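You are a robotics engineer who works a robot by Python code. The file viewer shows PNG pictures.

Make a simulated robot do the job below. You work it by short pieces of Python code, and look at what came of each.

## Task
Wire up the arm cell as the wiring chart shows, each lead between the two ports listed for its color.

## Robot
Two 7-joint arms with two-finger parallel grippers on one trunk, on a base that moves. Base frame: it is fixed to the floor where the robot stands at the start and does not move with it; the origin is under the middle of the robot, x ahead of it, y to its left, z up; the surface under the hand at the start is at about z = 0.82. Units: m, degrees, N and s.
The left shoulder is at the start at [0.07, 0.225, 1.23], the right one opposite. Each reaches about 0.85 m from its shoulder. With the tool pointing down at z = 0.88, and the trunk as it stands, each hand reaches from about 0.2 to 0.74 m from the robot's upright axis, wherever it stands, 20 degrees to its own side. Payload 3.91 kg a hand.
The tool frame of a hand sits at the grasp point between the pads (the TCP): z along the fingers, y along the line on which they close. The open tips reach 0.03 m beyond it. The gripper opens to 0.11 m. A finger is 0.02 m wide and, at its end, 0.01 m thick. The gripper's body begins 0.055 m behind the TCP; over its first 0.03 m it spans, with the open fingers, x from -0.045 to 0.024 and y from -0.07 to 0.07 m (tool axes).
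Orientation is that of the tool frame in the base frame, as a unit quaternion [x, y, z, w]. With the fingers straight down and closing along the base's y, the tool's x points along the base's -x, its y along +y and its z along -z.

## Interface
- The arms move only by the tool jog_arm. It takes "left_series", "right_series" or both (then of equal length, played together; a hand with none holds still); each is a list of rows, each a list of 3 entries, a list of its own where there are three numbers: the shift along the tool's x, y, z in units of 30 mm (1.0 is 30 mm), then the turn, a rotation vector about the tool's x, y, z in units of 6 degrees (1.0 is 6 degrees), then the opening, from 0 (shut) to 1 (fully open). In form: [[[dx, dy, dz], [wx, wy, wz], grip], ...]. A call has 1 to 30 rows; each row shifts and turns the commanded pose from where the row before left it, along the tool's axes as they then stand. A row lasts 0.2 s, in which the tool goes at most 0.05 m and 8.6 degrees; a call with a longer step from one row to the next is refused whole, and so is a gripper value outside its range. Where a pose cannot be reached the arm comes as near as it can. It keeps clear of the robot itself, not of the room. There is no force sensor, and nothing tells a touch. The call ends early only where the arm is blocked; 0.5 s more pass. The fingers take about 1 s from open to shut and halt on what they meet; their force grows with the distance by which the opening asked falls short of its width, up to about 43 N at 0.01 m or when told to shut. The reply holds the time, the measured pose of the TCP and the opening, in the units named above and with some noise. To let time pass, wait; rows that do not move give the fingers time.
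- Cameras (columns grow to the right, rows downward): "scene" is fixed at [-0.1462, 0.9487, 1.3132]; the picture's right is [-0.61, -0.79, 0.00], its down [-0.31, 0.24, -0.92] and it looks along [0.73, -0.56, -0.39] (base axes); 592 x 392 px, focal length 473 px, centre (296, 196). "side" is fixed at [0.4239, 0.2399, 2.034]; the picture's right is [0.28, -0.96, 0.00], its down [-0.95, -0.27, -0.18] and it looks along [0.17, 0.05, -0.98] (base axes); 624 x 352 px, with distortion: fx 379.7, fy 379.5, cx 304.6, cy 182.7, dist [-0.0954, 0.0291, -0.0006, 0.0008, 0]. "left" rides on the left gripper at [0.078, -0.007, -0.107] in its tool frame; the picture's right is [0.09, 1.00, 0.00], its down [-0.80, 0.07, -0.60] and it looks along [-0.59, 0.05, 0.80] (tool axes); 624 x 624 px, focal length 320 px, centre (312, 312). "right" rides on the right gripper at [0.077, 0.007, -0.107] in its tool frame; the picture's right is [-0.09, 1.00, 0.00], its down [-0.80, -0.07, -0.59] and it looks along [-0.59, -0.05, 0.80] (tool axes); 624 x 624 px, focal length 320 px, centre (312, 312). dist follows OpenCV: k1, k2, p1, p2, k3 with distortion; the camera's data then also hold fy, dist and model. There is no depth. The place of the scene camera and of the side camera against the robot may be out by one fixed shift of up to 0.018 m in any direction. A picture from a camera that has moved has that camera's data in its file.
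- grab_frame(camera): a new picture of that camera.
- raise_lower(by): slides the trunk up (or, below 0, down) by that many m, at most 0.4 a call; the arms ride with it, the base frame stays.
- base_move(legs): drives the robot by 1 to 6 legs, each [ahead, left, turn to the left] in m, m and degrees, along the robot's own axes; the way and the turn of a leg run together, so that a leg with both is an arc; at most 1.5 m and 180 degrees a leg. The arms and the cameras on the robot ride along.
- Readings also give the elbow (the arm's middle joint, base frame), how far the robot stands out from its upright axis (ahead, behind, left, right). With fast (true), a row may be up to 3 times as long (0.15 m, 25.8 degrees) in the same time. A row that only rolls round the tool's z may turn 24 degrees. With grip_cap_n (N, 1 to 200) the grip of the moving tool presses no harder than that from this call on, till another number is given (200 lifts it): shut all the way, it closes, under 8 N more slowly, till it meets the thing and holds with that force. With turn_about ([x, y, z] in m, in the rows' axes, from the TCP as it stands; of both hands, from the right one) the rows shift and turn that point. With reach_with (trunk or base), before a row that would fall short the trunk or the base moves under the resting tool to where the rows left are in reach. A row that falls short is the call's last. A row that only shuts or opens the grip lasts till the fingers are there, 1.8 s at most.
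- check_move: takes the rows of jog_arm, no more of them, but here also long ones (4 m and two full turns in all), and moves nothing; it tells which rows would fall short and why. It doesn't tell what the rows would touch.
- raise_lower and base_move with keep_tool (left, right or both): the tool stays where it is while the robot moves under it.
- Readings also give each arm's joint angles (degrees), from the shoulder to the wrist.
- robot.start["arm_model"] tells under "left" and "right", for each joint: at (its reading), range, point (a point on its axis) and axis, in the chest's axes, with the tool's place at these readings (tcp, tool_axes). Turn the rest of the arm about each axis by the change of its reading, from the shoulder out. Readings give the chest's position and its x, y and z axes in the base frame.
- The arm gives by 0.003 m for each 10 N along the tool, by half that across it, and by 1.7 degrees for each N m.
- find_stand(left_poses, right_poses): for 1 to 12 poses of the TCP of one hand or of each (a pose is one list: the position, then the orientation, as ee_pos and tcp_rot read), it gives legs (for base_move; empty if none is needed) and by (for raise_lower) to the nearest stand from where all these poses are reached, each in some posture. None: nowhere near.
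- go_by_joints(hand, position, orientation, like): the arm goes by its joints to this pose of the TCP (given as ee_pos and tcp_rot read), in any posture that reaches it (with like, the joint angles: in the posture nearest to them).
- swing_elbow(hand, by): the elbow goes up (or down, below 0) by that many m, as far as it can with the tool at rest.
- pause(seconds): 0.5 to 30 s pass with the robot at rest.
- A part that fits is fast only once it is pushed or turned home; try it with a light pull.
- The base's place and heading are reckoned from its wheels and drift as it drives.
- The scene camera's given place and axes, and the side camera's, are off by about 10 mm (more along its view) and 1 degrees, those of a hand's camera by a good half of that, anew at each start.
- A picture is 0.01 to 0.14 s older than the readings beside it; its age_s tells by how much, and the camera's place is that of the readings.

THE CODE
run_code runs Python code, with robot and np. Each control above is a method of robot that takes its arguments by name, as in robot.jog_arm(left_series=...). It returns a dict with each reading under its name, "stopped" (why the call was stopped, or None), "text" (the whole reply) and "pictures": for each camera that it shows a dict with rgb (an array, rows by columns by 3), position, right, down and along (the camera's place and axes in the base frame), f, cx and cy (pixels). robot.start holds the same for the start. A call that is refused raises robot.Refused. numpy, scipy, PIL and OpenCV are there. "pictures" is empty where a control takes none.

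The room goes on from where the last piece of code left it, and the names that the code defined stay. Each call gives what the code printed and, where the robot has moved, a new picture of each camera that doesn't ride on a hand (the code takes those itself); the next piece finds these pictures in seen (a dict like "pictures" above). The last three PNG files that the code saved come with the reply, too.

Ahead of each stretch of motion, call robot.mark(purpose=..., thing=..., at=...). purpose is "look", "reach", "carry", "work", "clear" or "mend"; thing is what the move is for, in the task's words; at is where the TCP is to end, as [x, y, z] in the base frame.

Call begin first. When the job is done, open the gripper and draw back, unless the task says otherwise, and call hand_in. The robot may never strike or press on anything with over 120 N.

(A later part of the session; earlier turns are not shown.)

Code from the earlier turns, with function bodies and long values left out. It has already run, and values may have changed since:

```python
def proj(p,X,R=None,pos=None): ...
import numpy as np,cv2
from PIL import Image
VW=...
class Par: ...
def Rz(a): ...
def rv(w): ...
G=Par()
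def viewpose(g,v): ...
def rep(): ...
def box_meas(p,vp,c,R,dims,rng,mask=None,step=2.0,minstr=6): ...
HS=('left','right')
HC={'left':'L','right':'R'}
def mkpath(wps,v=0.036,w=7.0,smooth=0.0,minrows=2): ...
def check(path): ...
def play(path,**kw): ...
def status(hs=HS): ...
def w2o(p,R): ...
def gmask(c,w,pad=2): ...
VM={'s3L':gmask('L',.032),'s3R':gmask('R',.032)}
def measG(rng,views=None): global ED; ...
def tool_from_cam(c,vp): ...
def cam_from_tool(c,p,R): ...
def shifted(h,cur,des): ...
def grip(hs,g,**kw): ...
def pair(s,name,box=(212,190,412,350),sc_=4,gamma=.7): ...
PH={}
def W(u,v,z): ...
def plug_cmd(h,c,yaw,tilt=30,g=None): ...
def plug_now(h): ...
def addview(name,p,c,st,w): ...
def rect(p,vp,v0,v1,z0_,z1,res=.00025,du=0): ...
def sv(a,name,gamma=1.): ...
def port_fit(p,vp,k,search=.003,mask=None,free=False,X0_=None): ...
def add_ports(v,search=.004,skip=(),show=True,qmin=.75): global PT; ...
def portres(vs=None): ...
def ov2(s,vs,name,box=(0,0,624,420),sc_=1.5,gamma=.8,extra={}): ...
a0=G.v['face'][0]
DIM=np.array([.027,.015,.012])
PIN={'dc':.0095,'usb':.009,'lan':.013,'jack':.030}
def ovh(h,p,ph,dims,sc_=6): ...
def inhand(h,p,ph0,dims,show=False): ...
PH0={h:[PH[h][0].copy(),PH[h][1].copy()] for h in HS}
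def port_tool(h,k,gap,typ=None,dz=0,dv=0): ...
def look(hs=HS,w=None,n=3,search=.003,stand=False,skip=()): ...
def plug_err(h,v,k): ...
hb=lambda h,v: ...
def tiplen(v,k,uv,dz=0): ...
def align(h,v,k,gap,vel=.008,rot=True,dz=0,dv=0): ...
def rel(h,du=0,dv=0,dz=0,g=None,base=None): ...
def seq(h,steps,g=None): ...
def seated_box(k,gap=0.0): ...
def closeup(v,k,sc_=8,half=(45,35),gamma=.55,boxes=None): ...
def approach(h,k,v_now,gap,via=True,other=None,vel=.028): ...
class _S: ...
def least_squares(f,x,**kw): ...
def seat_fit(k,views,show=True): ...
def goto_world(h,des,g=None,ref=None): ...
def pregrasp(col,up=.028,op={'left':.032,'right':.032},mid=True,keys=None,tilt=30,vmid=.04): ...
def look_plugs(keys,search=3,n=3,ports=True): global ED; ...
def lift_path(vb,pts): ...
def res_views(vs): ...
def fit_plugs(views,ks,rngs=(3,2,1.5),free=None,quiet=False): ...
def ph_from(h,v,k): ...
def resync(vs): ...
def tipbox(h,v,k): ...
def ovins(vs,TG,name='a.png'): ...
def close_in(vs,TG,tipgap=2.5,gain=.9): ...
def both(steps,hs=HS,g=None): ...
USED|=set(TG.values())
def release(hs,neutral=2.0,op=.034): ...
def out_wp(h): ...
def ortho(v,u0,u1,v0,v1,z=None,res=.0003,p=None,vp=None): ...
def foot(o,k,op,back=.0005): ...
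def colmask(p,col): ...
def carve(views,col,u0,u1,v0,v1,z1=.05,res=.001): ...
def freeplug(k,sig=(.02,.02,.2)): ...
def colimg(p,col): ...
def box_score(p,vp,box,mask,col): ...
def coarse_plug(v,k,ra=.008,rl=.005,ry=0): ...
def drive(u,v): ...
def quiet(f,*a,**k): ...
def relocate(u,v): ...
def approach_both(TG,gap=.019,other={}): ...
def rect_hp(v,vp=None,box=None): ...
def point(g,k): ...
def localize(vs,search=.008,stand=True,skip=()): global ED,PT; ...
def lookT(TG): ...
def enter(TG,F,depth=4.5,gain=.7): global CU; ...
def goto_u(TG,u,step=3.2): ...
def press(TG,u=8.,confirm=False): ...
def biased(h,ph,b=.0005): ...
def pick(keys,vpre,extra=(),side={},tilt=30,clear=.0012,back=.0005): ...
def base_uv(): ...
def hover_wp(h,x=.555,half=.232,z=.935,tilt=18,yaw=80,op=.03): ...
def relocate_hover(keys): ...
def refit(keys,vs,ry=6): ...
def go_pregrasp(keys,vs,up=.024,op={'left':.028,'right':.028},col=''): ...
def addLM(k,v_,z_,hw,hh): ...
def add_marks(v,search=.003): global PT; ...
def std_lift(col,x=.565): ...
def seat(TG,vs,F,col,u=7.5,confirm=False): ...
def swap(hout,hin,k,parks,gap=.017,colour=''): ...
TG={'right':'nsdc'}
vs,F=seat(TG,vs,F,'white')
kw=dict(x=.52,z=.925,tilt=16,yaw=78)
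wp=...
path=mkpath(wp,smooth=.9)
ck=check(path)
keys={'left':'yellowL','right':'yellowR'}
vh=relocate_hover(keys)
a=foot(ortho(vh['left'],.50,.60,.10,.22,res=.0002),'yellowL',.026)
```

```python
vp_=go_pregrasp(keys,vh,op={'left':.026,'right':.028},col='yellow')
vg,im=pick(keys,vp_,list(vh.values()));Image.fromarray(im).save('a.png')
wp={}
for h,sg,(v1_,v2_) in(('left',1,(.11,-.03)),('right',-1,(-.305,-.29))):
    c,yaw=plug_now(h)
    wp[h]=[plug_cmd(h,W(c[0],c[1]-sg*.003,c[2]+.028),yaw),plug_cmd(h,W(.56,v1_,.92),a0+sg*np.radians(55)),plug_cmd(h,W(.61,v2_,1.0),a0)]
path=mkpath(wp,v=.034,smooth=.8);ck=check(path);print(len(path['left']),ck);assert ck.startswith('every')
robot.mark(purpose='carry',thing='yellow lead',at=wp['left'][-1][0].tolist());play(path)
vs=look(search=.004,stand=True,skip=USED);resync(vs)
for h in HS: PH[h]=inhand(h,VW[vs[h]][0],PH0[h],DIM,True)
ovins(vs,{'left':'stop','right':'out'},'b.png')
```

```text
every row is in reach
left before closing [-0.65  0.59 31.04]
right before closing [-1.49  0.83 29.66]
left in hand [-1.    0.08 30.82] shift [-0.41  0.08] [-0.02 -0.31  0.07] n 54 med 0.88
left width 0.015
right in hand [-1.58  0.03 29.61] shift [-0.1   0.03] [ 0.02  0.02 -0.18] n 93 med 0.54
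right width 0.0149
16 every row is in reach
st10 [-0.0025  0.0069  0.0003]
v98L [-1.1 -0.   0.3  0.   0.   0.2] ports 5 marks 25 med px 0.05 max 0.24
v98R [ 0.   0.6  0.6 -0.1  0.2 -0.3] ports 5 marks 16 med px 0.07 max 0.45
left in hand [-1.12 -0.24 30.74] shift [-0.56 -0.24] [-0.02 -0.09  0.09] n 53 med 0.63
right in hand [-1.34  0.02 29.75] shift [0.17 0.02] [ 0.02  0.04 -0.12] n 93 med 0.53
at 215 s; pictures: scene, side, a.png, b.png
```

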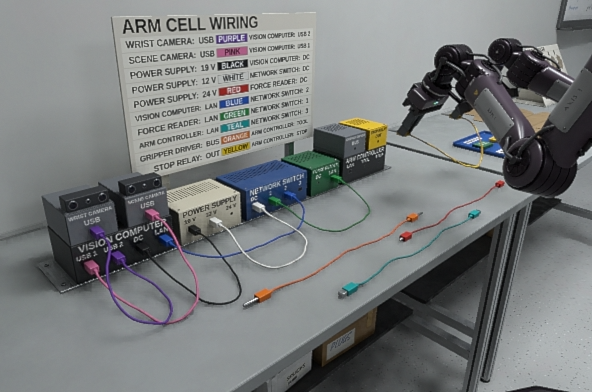

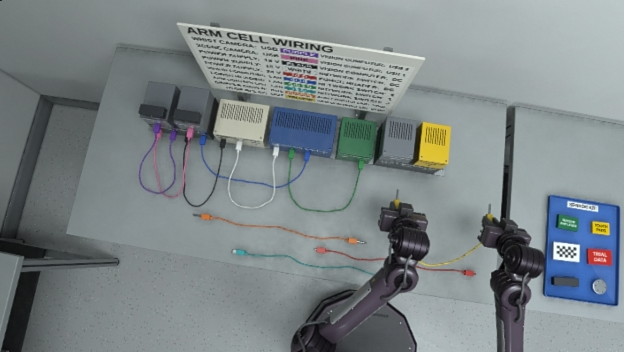

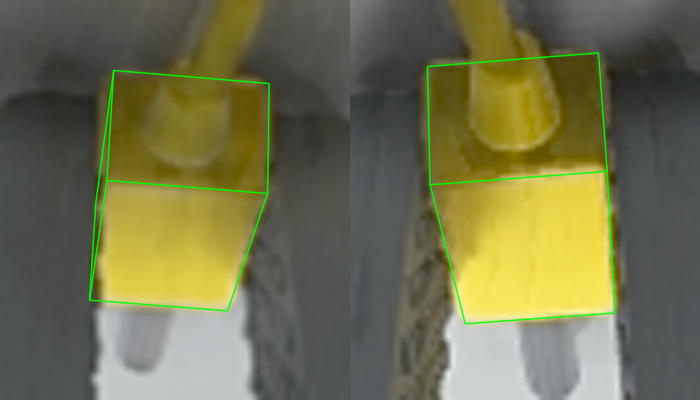

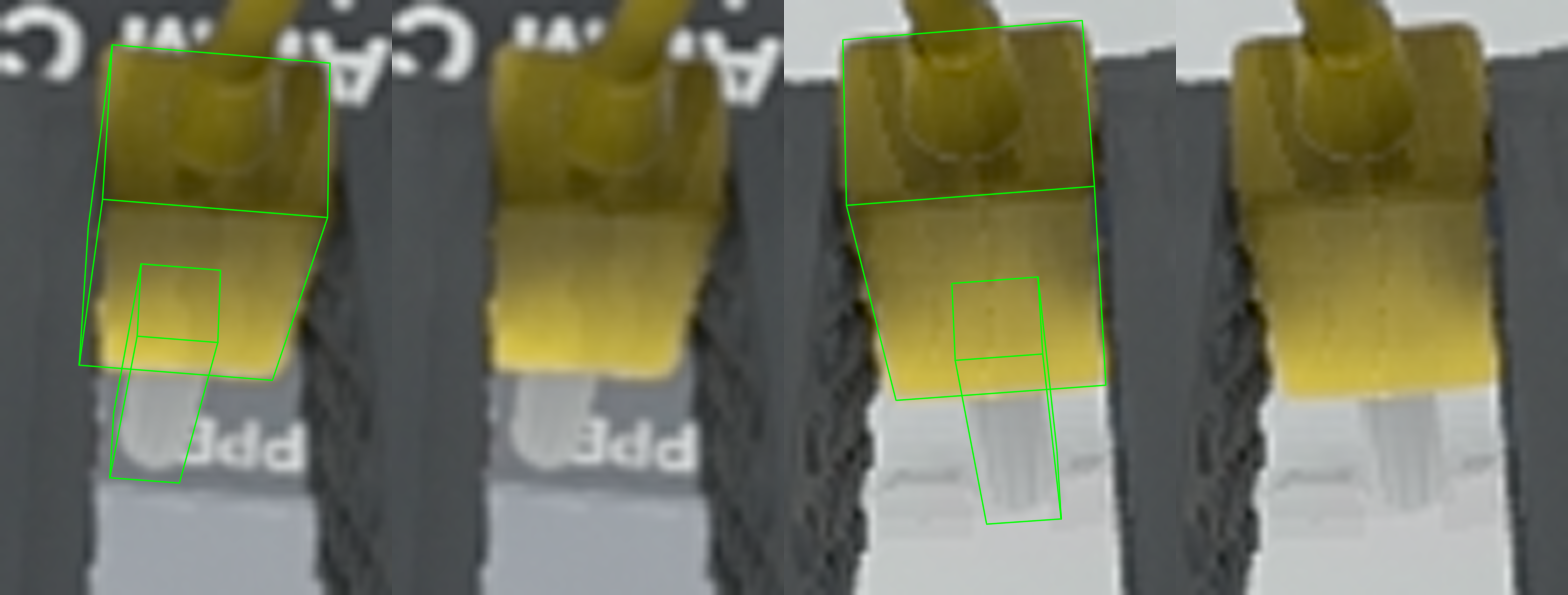

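```python
PIN['jack']=.030
TG={'left':'stop'}
wp={'left':[w2o(*port_tool('left','stop',.062,dz=.075,dv=.02)),w2o(*port_tool('left','stop',.045,dz=.012)),w2o(*port_tool('left','stop',.036))],
    'right':[plug_cmd('right',W(.65,-.325,.975),a0),plug_cmd('right',W(.668,-.335,.955),a0),plug_cmd('right',W(.67,-.335,.95),a0)]}
path=mkpath(wp,v=.032,smooth=.6);ck=check(path);print(ck);assert ck.startswith('every')
robot.mark(purpose='carry',thing='yellow lead',at=w2o(*port_tool('left','stop',0))[0].tolist())
play(path);status()
vs,F=lookT(TG);ovins(vs,TG)
vs,F=seat(TG,vs,F,'yellow',6.5,True)
```

```text
every row is in reach
left err(u,v,z)mm [-2.21  0.5  -0.91] rot [ 0.56  0.24 -0.25] read-cam [-0.   0.3 -0.4] w 0.015 [33.7, -10.8, -36.7, 52.2, 13.0, -61.1, 25.1]
right err(u,v,z)mm [ 0.89  0.02 -0.05] rot [ 0.02 -0.01  0.26] read-cam [0.3 0.8 0.3] w 0.0149 [14.7, -2.9, -1.6, 94.1, 16.8, -78.1, -15.3]
chest [0.063, -0.1204, 1.3301] base [0.0587, -0.1201, 7.2] t 217.7
left stop front(u,v,z) [-37.87   0.32  -0.61] tip [-7.87  0.19 -0.7 ] rpy [ 0.45  0.18 -0.26]
left stop front(u,v,z) [-24.59   0.02   0.5 ] tip [ 5.41 -0.24  0.47] rpy [ 0.36  0.05 -0.49]
left stop front(u,v,z) [-0.65 -0.19  0.62] tip [29.35 -0.25  0.35] rpy [ 0.44  0.53 -0.11]
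left stop front(u,v,z) [-0.28 -0.02  0.19] tip [29.71  0.01 -0.38] rpy [0.55 1.09 0.06]
left stop front(u,v,z) [-0.49 -0.04 -0.04] tip [29.51 -0.09 -0.23] rpy [ 0.32  0.36 -0.09]
home and holding
at 223 s; pictures: scene, side, a.png
```

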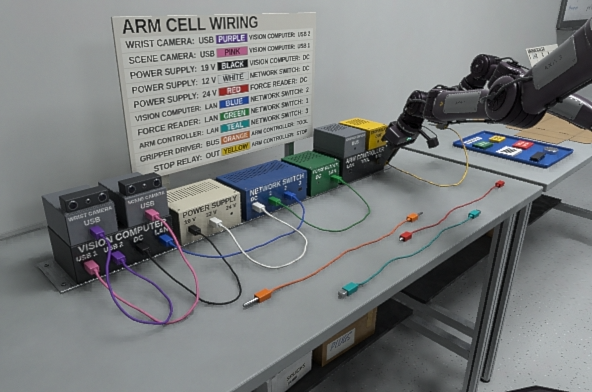

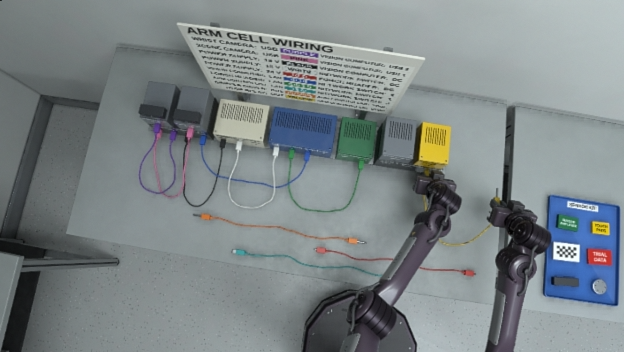

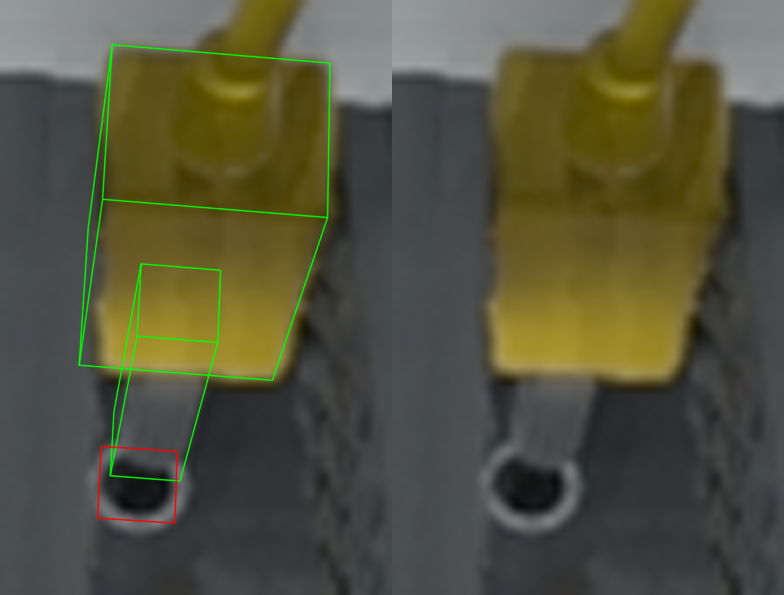

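```python
swap('left','right','out',[plug_cmd('left',W(.63,.065,.95),a0+np.radians(15))],gap=.036,colour='yellow')
TG={'right':'out'}
vs,F=lookT(TG);ovins(vs,TG)
vs,F=seat(TG,vs,F,'yellow',7.,True)
vl=look(['left'],skip=USED)
def seat_fit(k,views,show=True):
    Q=Par();Q.add('t',np.zeros(3),[.004,.0002,.0002]);Q.add('r',np.zeros(3),[.02,.01,.01]);Q.add('b',np.zeros(len(views)),.5)
    bx=lambda g:(point(G.v,k)+W(*g['t'])-Rz(a0)@rv(g['r'])[:,0]*DIM[0]/2,Rz(a0)@rv(g['r']),DIM)
    for rng in(3,2,1.5):
        ms=[(i,v,viewpose(G.v,v),box_meas(VW[v][0],viewpose(G.v,v),*bx(Q.v),rng,VM[v],step=1.0,minstr=3)) for i,v in enumerate(views)];ms=[m for m in ms if m[3] is not None and len(m[3][0])]
        if not ms: return None
        def f(g):
            cc_,R,d=bx(g);return np.concatenate([(((proj(VW[v][0],cc_+(o[0]*d/2)@R.T,*vp)-o[1])*o[2]).sum(1)+g['b'][i])/.7 for i,v,vp,o in ms])
        r=Q.solve(f,it=2,c=1.0)
    if show:print(k,views,'t',(Q.v['t']*1e3).round(2),'+-',(Q.sd['t'][0]*1e3).round(2),'r',np.degrees(Q.v['r']).round(1),'b',Q.v['b'].round(2),len(r),np.median(np.abs(r)).round(2))
    return bx(Q.v)
seat_fit('stop',[vs['right']]);seat_fit('vclan',['v71R','v61R','v62L']);seat_fit('usb1',['v71R','v61R','v62L']);seat_fit('vcdc',['v71R','v61R','v62L'])
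ov2(None,[vl['left'],vs['right']],'b.png',sc_=1.3)
```

```text
right in hand [-1.37  0.03 29.73] shift [0.13 0.03] [ 0.01  0.   -0.12] n 93 med 0.5
13 every row is in reach
right out front(u,v,z) [-37.31   0.5   -0.17] tip [-7.31  0.59 -0.17] rpy [-0.05  0.01  0.17]
right out front(u,v,z) [-25.84   0.27   0.54] tip [4.15 0.4  0.35] rpy [-0.05  0.35  0.24]
right out front(u,v,z) [-0.61  0.41  0.53] tip [29.39  0.48  0.03] rpy [-0.12  0.97  0.14]
right out front(u,v,z) [-0.47  0.4   0.47] tip [29.52  0.5  -0.11] rpy [-0.1   1.11  0.19]
right out front(u,v,z) [-0.69  0.4   0.42] tip [29.31  0.46  0.24] rpy [-0.07  0.34  0.11]
home and holding
v110L [-0.7  0.  -0.5  0.4 -0.   0.6] ports 5 marks 31 med px 0.06 max 0.23
stop ['v109R'] t [-0.47  0.06 -0.  ] +- 0.23 r [ 1.2  0.2 -0.4] b [0.53] 124 0.21
vclan ['v71R', 'v61R', 'v62L'] t [-0.8  -0.1   0.07] +- 0.1 r [ 1.4 -1.   0.1] b [0.27 0.34 0.23] 330 0.23
usb1 ['v71R', 'v61R', 'v62L'] t [-0.18 -0.34 -0.02] +- 0.1 r [ 0.3 -0.7 -0. ] b [0.5  0.1  0.48] 329 0.17
vcdc ['v71R', 'v61R', 'v62L'] t [-0.42  0.24  0.19] +- 0.12 r [-0.3 -0.8  0.3] b [-0.13 -0.36 -0.37] 287 0.44
at 233 s; pictures: scene, side, a.png, b.png
```

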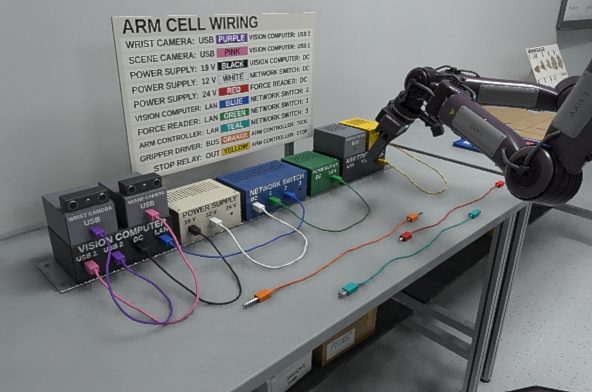

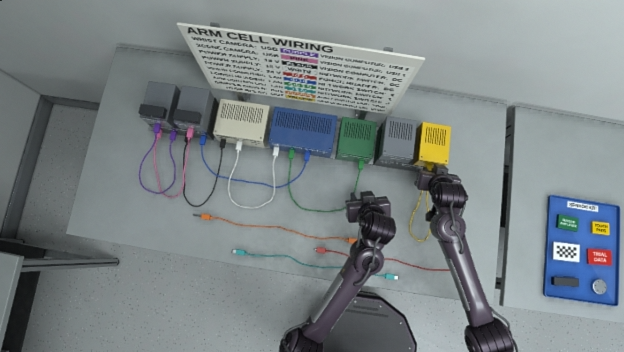

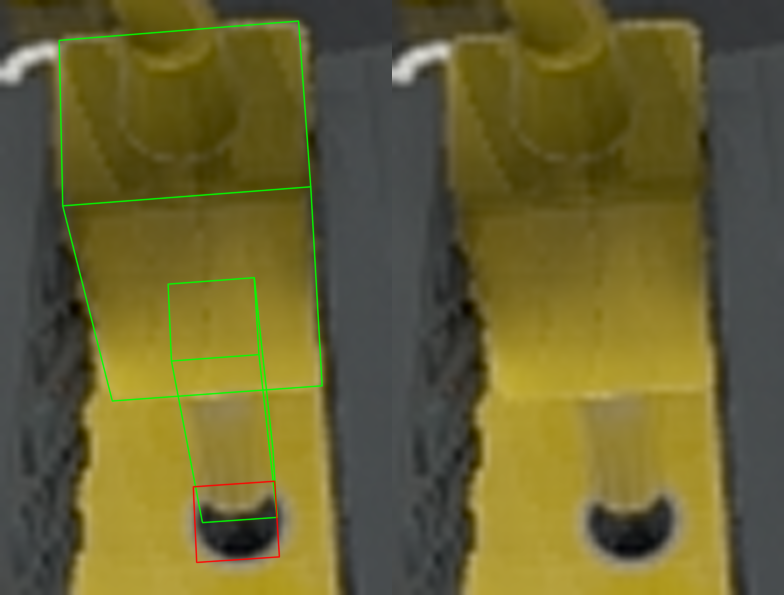

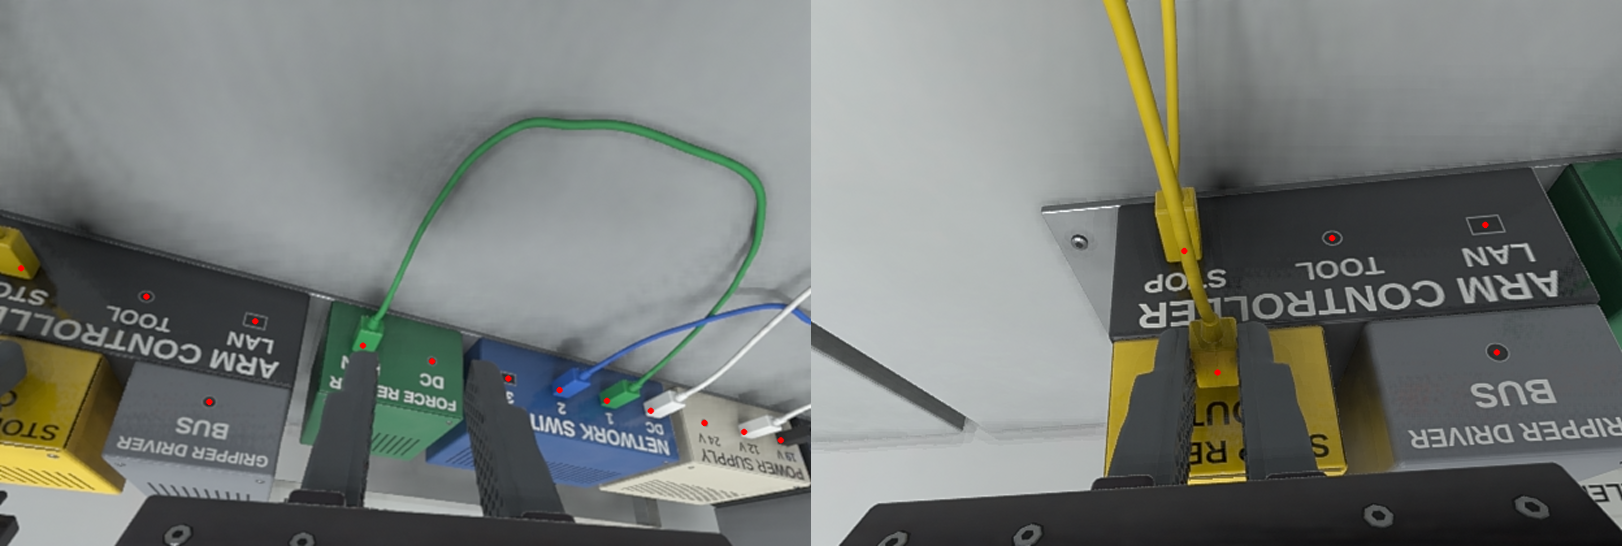

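```python
robot.mark(purpose='clear',thing='yellow lead',at=W(.68,-.15,.99).tolist())
release(['right'])
wp={'right':[out_wp('right'),plug_cmd('right',W(.655,-.245,.975),a0-np.radians(35),25),hover_wp('right')],'left':[None,plug_cmd('left',W(.61,.09,.945),a0+np.radians(45),24),hover_wp('left')]}
path=mkpath(wp,smooth=.9);ck=check(path);print(len(path['left']),ck);assert ck.startswith('every')
play(path)
robot.mark(purpose='reach',thing='red lead',at=W(.46,.135,.855).tolist())
drive(-.095,-.089)
keys={'left':'redL','right':'redR'}
vh=relocate_hover(keys);refit(keys,vh)
ov2(None,list(vh.values()),'a.png',sc_=1.3)
a=foot(ortho(vh['left'],.41,.51,.09,.21,res=.0002),'redL',.026);Image.fromarray(a).save('b.png')
```

```text
15 every row is in reach
leg [-0.138  0.031 -0.6  ] base now [-0.0956 -0.0869  0.    ] 0.2
coarse [array([-0.0018,  0.0028]), array([-0.   ,  0.001])]
st11 [-0.0033  0.0075  0.0027] [-0.0963 -0.0862  0.    ]
redL [0.4592 0.1464] 90.3
redR [ 0.459  -0.3235] -89.7
at 240 s; pictures: scene, side, a.png, b.png
```

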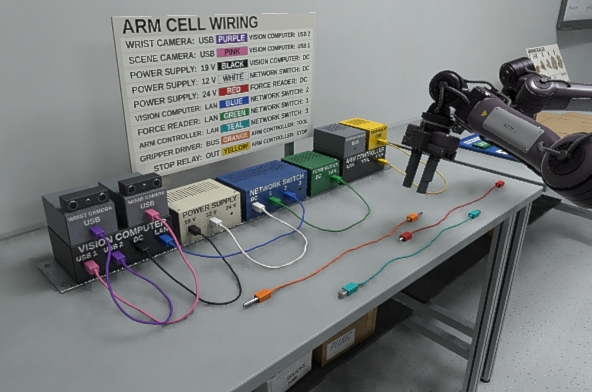

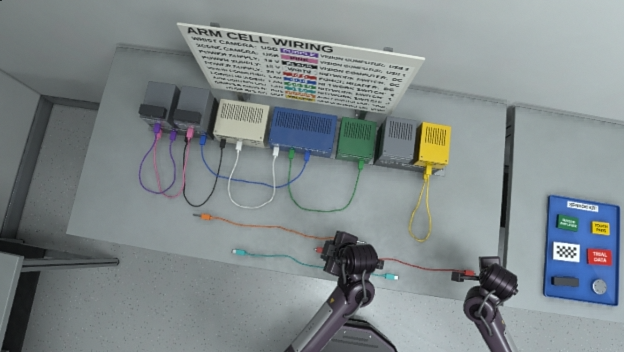

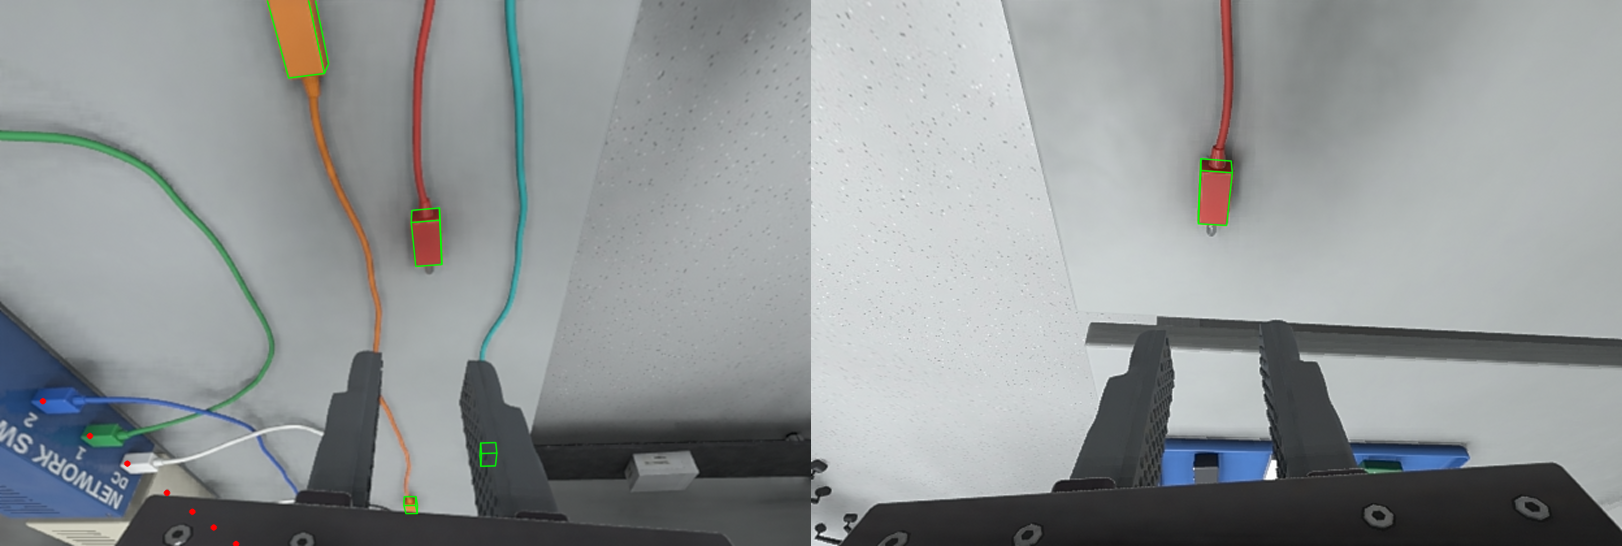

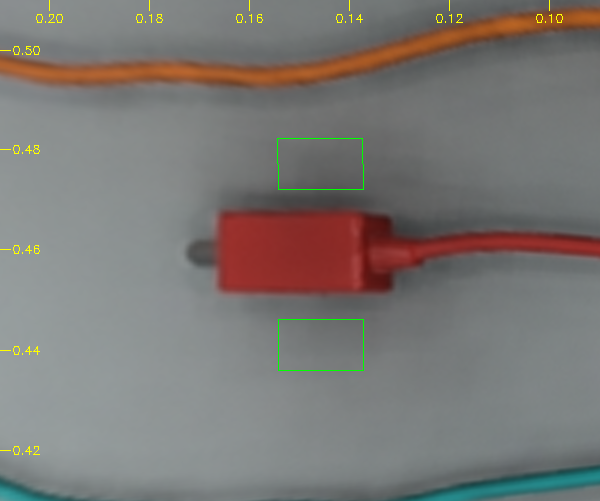

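```python
vp_=go_pregrasp(keys,vh,col='red')
vg,im=pick(keys,vp_,list(vh.values()));Image.fromarray(im).save('a.png')
std_lift('red')
robot.mark(purpose='carry',thing='red lead',at=w2o(*port_tool('left','24',0))[0].tolist())
vs=relocate(.06,.255)
for h in HS: PH[h]=inhand(h,VW[vs[h]][0],PH0[h],DIM,True)
TG={'left':'24','right':'frdc'}
path=approach_both(TG,.0148)
play(path)
vs,F=lookT(TG)
ovins(vs,TG,'b.png')
```

```text
every row is in reach
left before closing [-0.18 -0.1  30.74]
right before closing [ 1.64  0.71 32.04]
left in hand [-0.14 -0.23 30.77] shift [ 0.05 -0.23] [-0.01  0.16  0.05] n 55 med 0.46
left width 0.0146
right in hand [ 1.53 -0.01 31.98] shift [-0.12 -0.01] [ 0.01  0.17 -0.22] n 105 med 0.66
right width 0.0148
16 every row is in reach
leg [0.158 0.34  0.   ] base now [0.0651 0.2559 0.    ] 0.43
st12 [-0.0044  0.0083  0.003 ]
v114L [ 0.  -0.4 -1.  -0.5 -0.6  0.4] ports 2 marks 34 med px 0.06 max 0.19
v114R [-0.7  0.1 -0.2  0.5  0.2 -0.3] ports 5 marks 35 med px 0.05 max 0.15
left in hand [-0.33 -0.08 30.66] shift [-0.17 -0.08] [-0.   -0.28  0.05] n 54 med 0.31
right in hand [ 1.51 -0.05 31.97] shift [-0.15 -0.05] [ 0.01 -0.14 -0.2 ] n 106 med 1.05
8 every row is in reach
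left 24 front(u,v,z) [-15.61  -1.6    0.5 ] tip [-5.91 -1.64  0.5 ] rpy [-0.19  0.   -0.2 ]
right frdc front(u,v,z) [-15.26   0.41   1.21] tip [-5.56  0.4   1.2 ] rpy [ 0.05  0.02 -0.07]
at 253 s; pictures: scene, side, a.png, b.png
```

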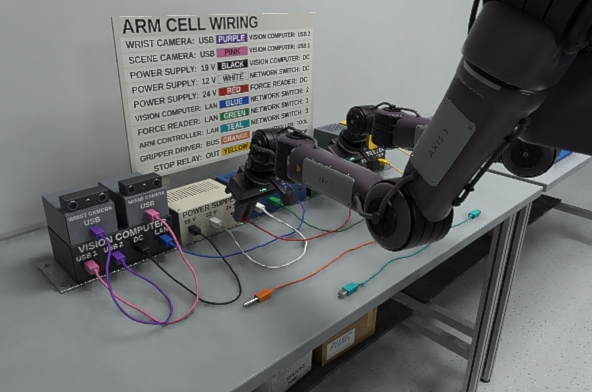

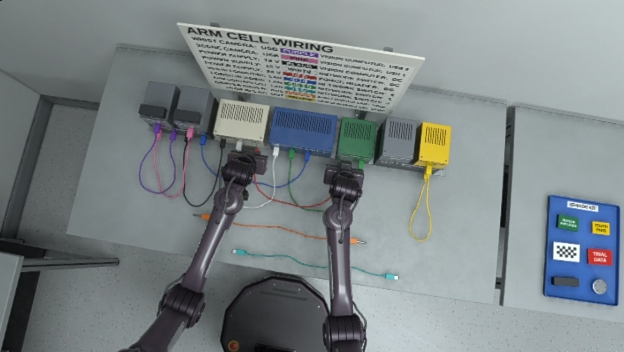

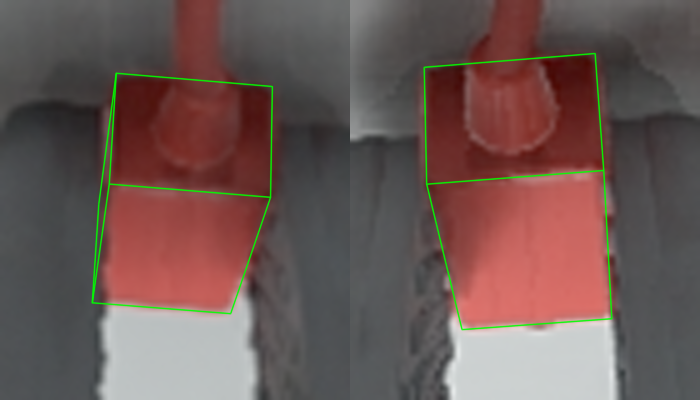

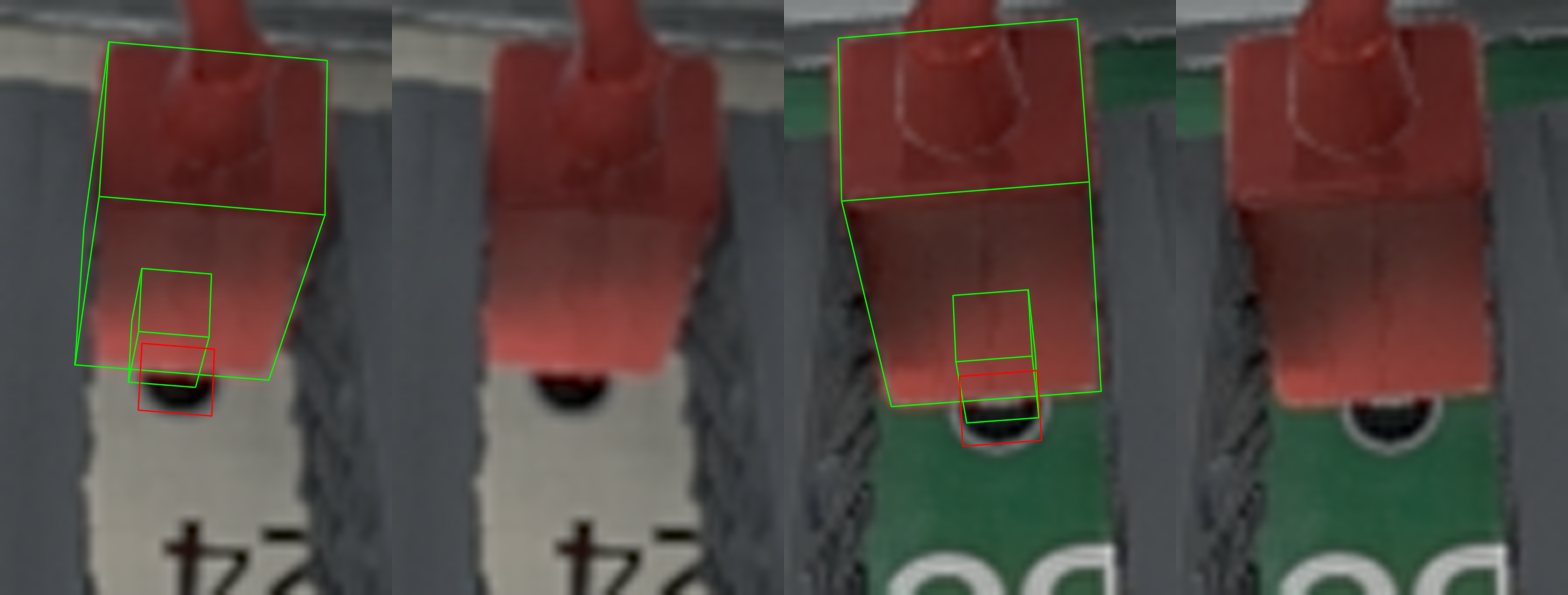

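```python
vs,F=seat(TG,vs,F,'red',8.5)
for k,h in(('12','left'),('nsdc','left'),('frlan','right')): seat_fit(k,[vs[h]])
```

```text
left 24 front(u,v,z) [-11.33  -0.02   0.27] tip [-1.63 -0.04  0.26] rpy [-0.17  0.03 -0.13]
right frdc front(u,v,z) [-11.43  -0.46  -1.21] tip [-1.73 -0.47 -1.23] rpy [ 0.03  0.12 -0.05]
left 24 front(u,v,z) [-7.12  0.47  0.48] tip [2.58 0.44 0.43] rpy [-0.14  0.31 -0.16]
right frdc front(u,v,z) [-7.27 -0.    0.47] tip [ 2.43 -0.02  0.39] rpy [-0.    0.46 -0.08]
left 24 front(u,v,z) [-0.43  0.35  0.43] tip [9.27 0.34 0.3 ] rpy [-0.08  0.76 -0.09]
right frdc front(u,v,z) [-0.45 -0.03  0.37] tip [ 9.25 -0.02  0.21] rpy [0.07 0.97 0.06]
left 24 front(u,v,z) [-0.49  0.4   0.38] tip [9.21 0.37 0.39] rpy [-0.19 -0.02 -0.15]
right frdc front(u,v,z) [-0.45 -0.05  0.32] tip [ 9.25 -0.05  0.33] rpy [ 0.08 -0.06  0.  ]
home and holding
12 ['v119L'] t [-0.53  0.1   0.07] +- 0.33 r [ 1.  -0.7  0.6] b [0.16] 124 0.19
nsdc ['v119L'] t [-1.02  0.22 -0.1 ] +- 0.34 r [ 0.1 -1.2 -0.1] b [0.63] 126 0.16
frlan ['v119R'] t [-0.06 -0.03  0.04] +- 0.29 r [ 0.9 -0.3  0.6] b [0.03] 133 0.21
at 257 s; pictures: scene, side
```

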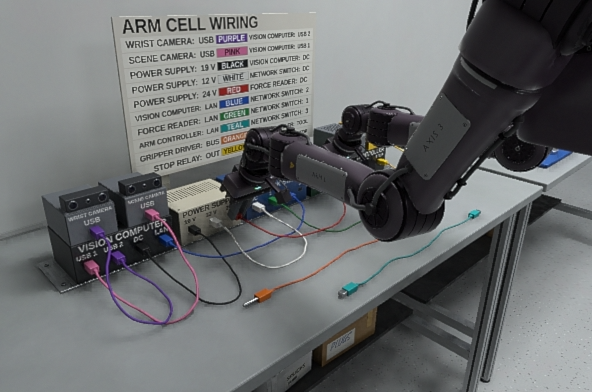

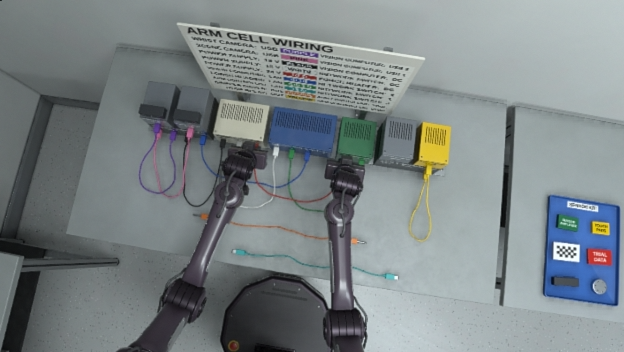

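```python
def leave_both(col):
    robot.mark(purpose='clear',thing=col+' lead',at=hover_wp('left')[0].tolist())
    release(HS);wp={}
    for h,sg in(('left',1),('right',-1)):
        c,_=plug_now(h);b=base_uv();wp[h]=[out_wp(h),plug_cmd(h,W(.66,(c[1]+b[1]+sg*.232)/2,.94),a0+sg*np.radians(35),25),hover_wp(h)]
    path=mkpath(wp,smooth=.9);ck=check(path);print(len(path['left']),ck);assert ck.startswith('every');play(path)
leave_both('red')
robot.mark(purpose='reach',thing='teal lead',at=W(.413,.385,.855).tolist())
drive(-.14,.159)
keys={'left':'tealL','right':'tealR'}
vh=relocate_hover(keys);refit(keys,vh)
ov2(None,list(vh.values()),'a.png',sc_=1.3)
```

```text
15 every row is in reach
leg [-0.197 -0.1    0.   ] base now [-0.1386  0.1546  0.    ] 0.35
coarse [array([0.0006, 0.0001]), array([ 0.0002, -0.001 ])]
st13 [-0.0033  0.0077  0.0024] [-0.1378  0.1545  0.    ]
tealL [0.4122 0.394 ] 90.9
tealR [ 0.4117 -0.0764] -90.5
at 263 s; pictures: scene, side, a.png
```

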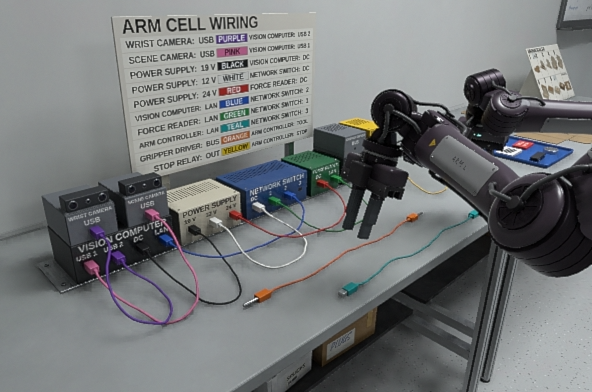

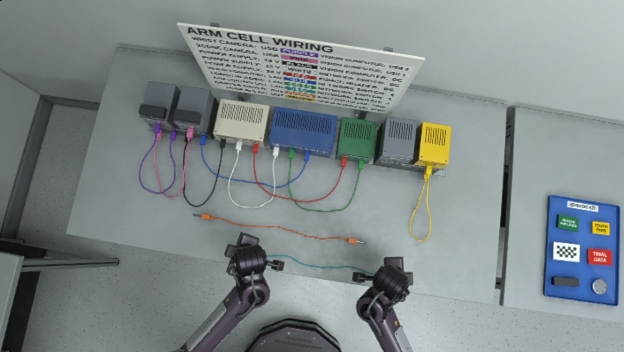

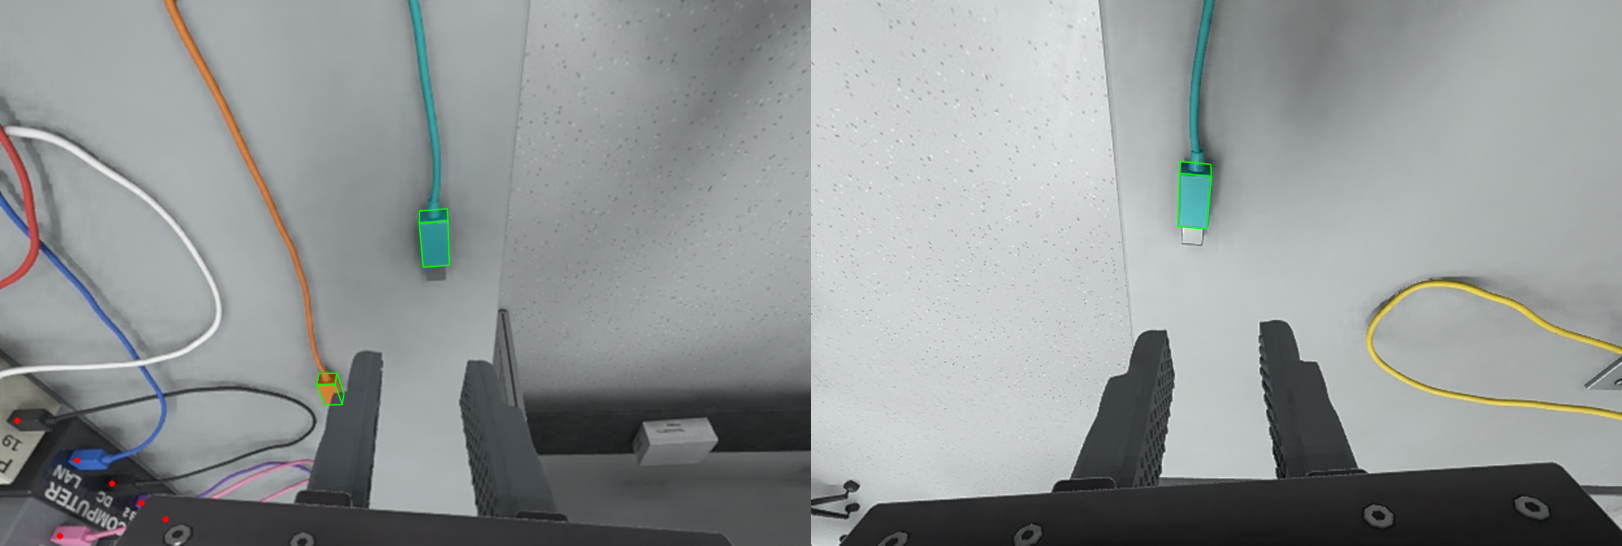

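```python
vp_=go_pregrasp(keys,vh,col='teal')
vg,im=pick(keys,vp_,list(vh.values()));Image.fromarray(im).save('a.png')
std_lift('teal')
robot.mark(purpose='carry',thing='teal lead',at=w2o(*port_tool('left','ns3',0))[0].tolist())
vs=relocate(.06,.095)
for h in HS: PH[h]=inhand(h,VW[vs[h]][0],PH0[h],DIM,True)
TG={'left':'ns3','right':'aclan'}
path=approach_both(TG,.018)
play(path)
vs,F=lookT(TG)
quiet(close_in,vs,TG,2.2,.65)
vs,F=lookT(TG)
ovins(vs,TG,'b.png')
```

```text
every row is in reach
left before closing [ 0.22  0.41 30.65]
right before closing [-1.22  0.99 29.47]
left in hand [ 0.04 -0.2  30.54] shift [-0.22 -0.2 ] [-0.01 -0.34  0.06] n 57 med 0.77
left width 0.0148
right in hand [-1.51  0.02 29.3 ] shift [-0.33  0.02] [ 0.01 -0.15 -0.12] n 92 med 0.52
right width 0.0147
16 every row is in reach
leg [ 0.197 -0.061  0.   ] base now [0.0591 0.0965 0.    ] 0.32
st14 [-0.0042  0.0075  0.002 ]
v123L [-1.5 -0.6  0.3 -0.2  0.5  0.4] ports 4 marks 35 med px 0.06 max 0.22
v123R [-0.7  0.4 -2.4  0.1  0.2 -0.7] ports 3 marks 24 med px 0.07 max 0.23
left in hand [ 0.14 -0.07 30.6 ] shift [-0.09 -0.07] [-0.01 -0.53  0.09] n 60 med 0.85
right in hand [-1.38 -0.08 29.38] shift [-0.18 -0.08] [ 0.01  0.34 -0.1 ] n 92 med 0.55
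9 every row is in reach
left ns3 front(u,v,z) [-18.04   1.04  -1.19] tip [-6.04  1.02 -1.19] rpy [-0.04 -0.03 -0.08]
right aclan front(u,v,z) [-16.86  -0.32  -1.42] tip [-4.86 -0.37 -1.44] rpy [-0.02  0.1  -0.23]
left ns3 front(u,v,z) [-14.11  -0.32   0.1 ] tip [-2.11 -0.34  0.08] rpy [-0.05  0.07 -0.07]
right aclan front(u,v,z) [-14.14   0.22   0.01] tip [-2.14  0.17 -0.05] rpy [-0.03  0.27 -0.25]
at 277 s; pictures: scene, side, a.png, b.png
```

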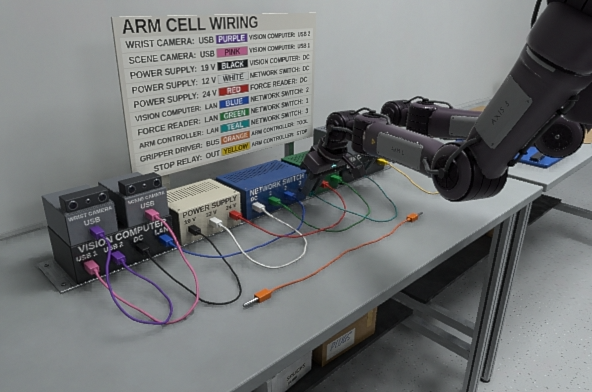

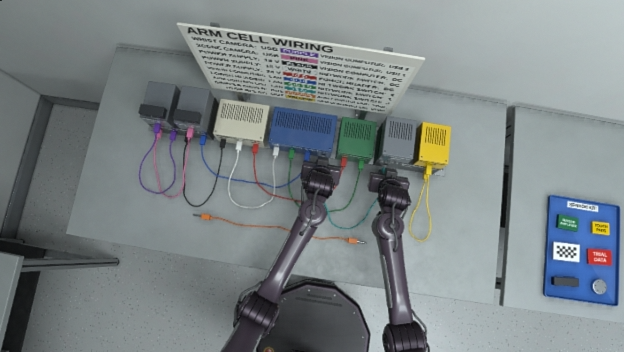

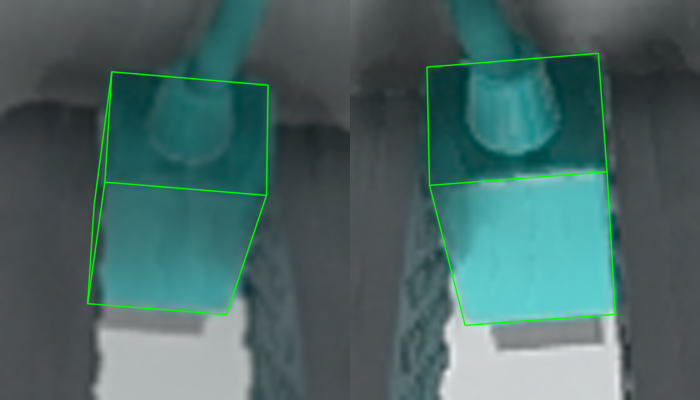

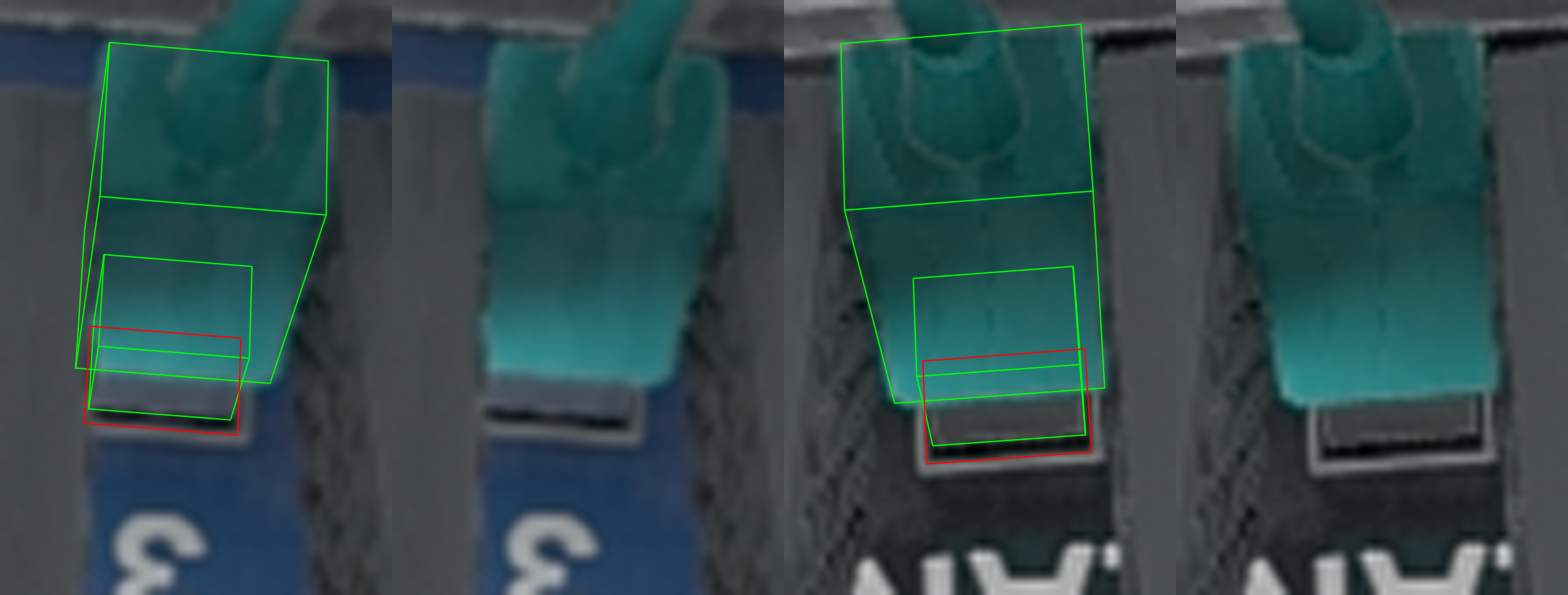

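```python
vs,F=seat(TG,vs,F,'teal',8.5)
VT=dict(vs)
leave_both('teal')
robot.mark(purpose='reach',thing='orange lead',at=W(.503,.515,.855).tolist())
drive(-.05,.289)
keys={'left':'orangeL','right':'orangeR'}
vh=relocate_hover(keys);refit(keys,vh)
ov2(None,list(vh.values()),'a.png',sc_=1.3)
a=foot(ortho(vh['left'],.46,.56,.47,.59,res=.0002),'orangeL',.026);b=foot(ortho(vh['right'],.46,.56,-.01,.11,res=.0002),'orangeR',.026);Image.fromarray(np.concatenate([a[:500],b[:500]],1)).save('b.png')
```

```text
left ns3 front(u,v,z) [-9.62  0.08  0.06] tip [ 2.38  0.07 -0.02] rpy [-0.03  0.38 -0.06]
right aclan front(u,v,z) [-9.61 -0.09  0.35] tip [ 2.39 -0.12  0.25] rpy [-0.01  0.48 -0.15]
left ns3 front(u,v,z) [ 0.02 -0.16  0.06] tip [12.02 -0.18 -0.15] rpy [ 0.06  0.99 -0.09]
right aclan front(u,v,z) [-0.9   0.02  0.4 ] tip [11.1  -0.06  0.17] rpy [-0.06  1.08 -0.39]
left ns3 front(u,v,z) [ 0.04 -0.14 -0.05] tip [12.04 -0.15 -0.04] rpy [-0.05 -0.03 -0.07]
right aclan front(u,v,z) [-0.94  0.01  0.35] tip [11.06 -0.04  0.3 ] rpy [-0.03  0.23 -0.25]
home and holding
15 every row is in reach
leg [-0.113  0.193  0.   ] base now [-0.0588  0.2908  0.    ] 0.39
coarse [array([0.0006, 0.0001]), array([-0.0005, -0.0011])]
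st15 [-0.0046  0.0074  0.0012] [-0.0588  0.291   0.    ]
orangeL [0.5036 0.5244] 90.3
orangeR [0.5037 0.053 ] -90.5
at 287 s; pictures: scene, side, a.png, b.png
```

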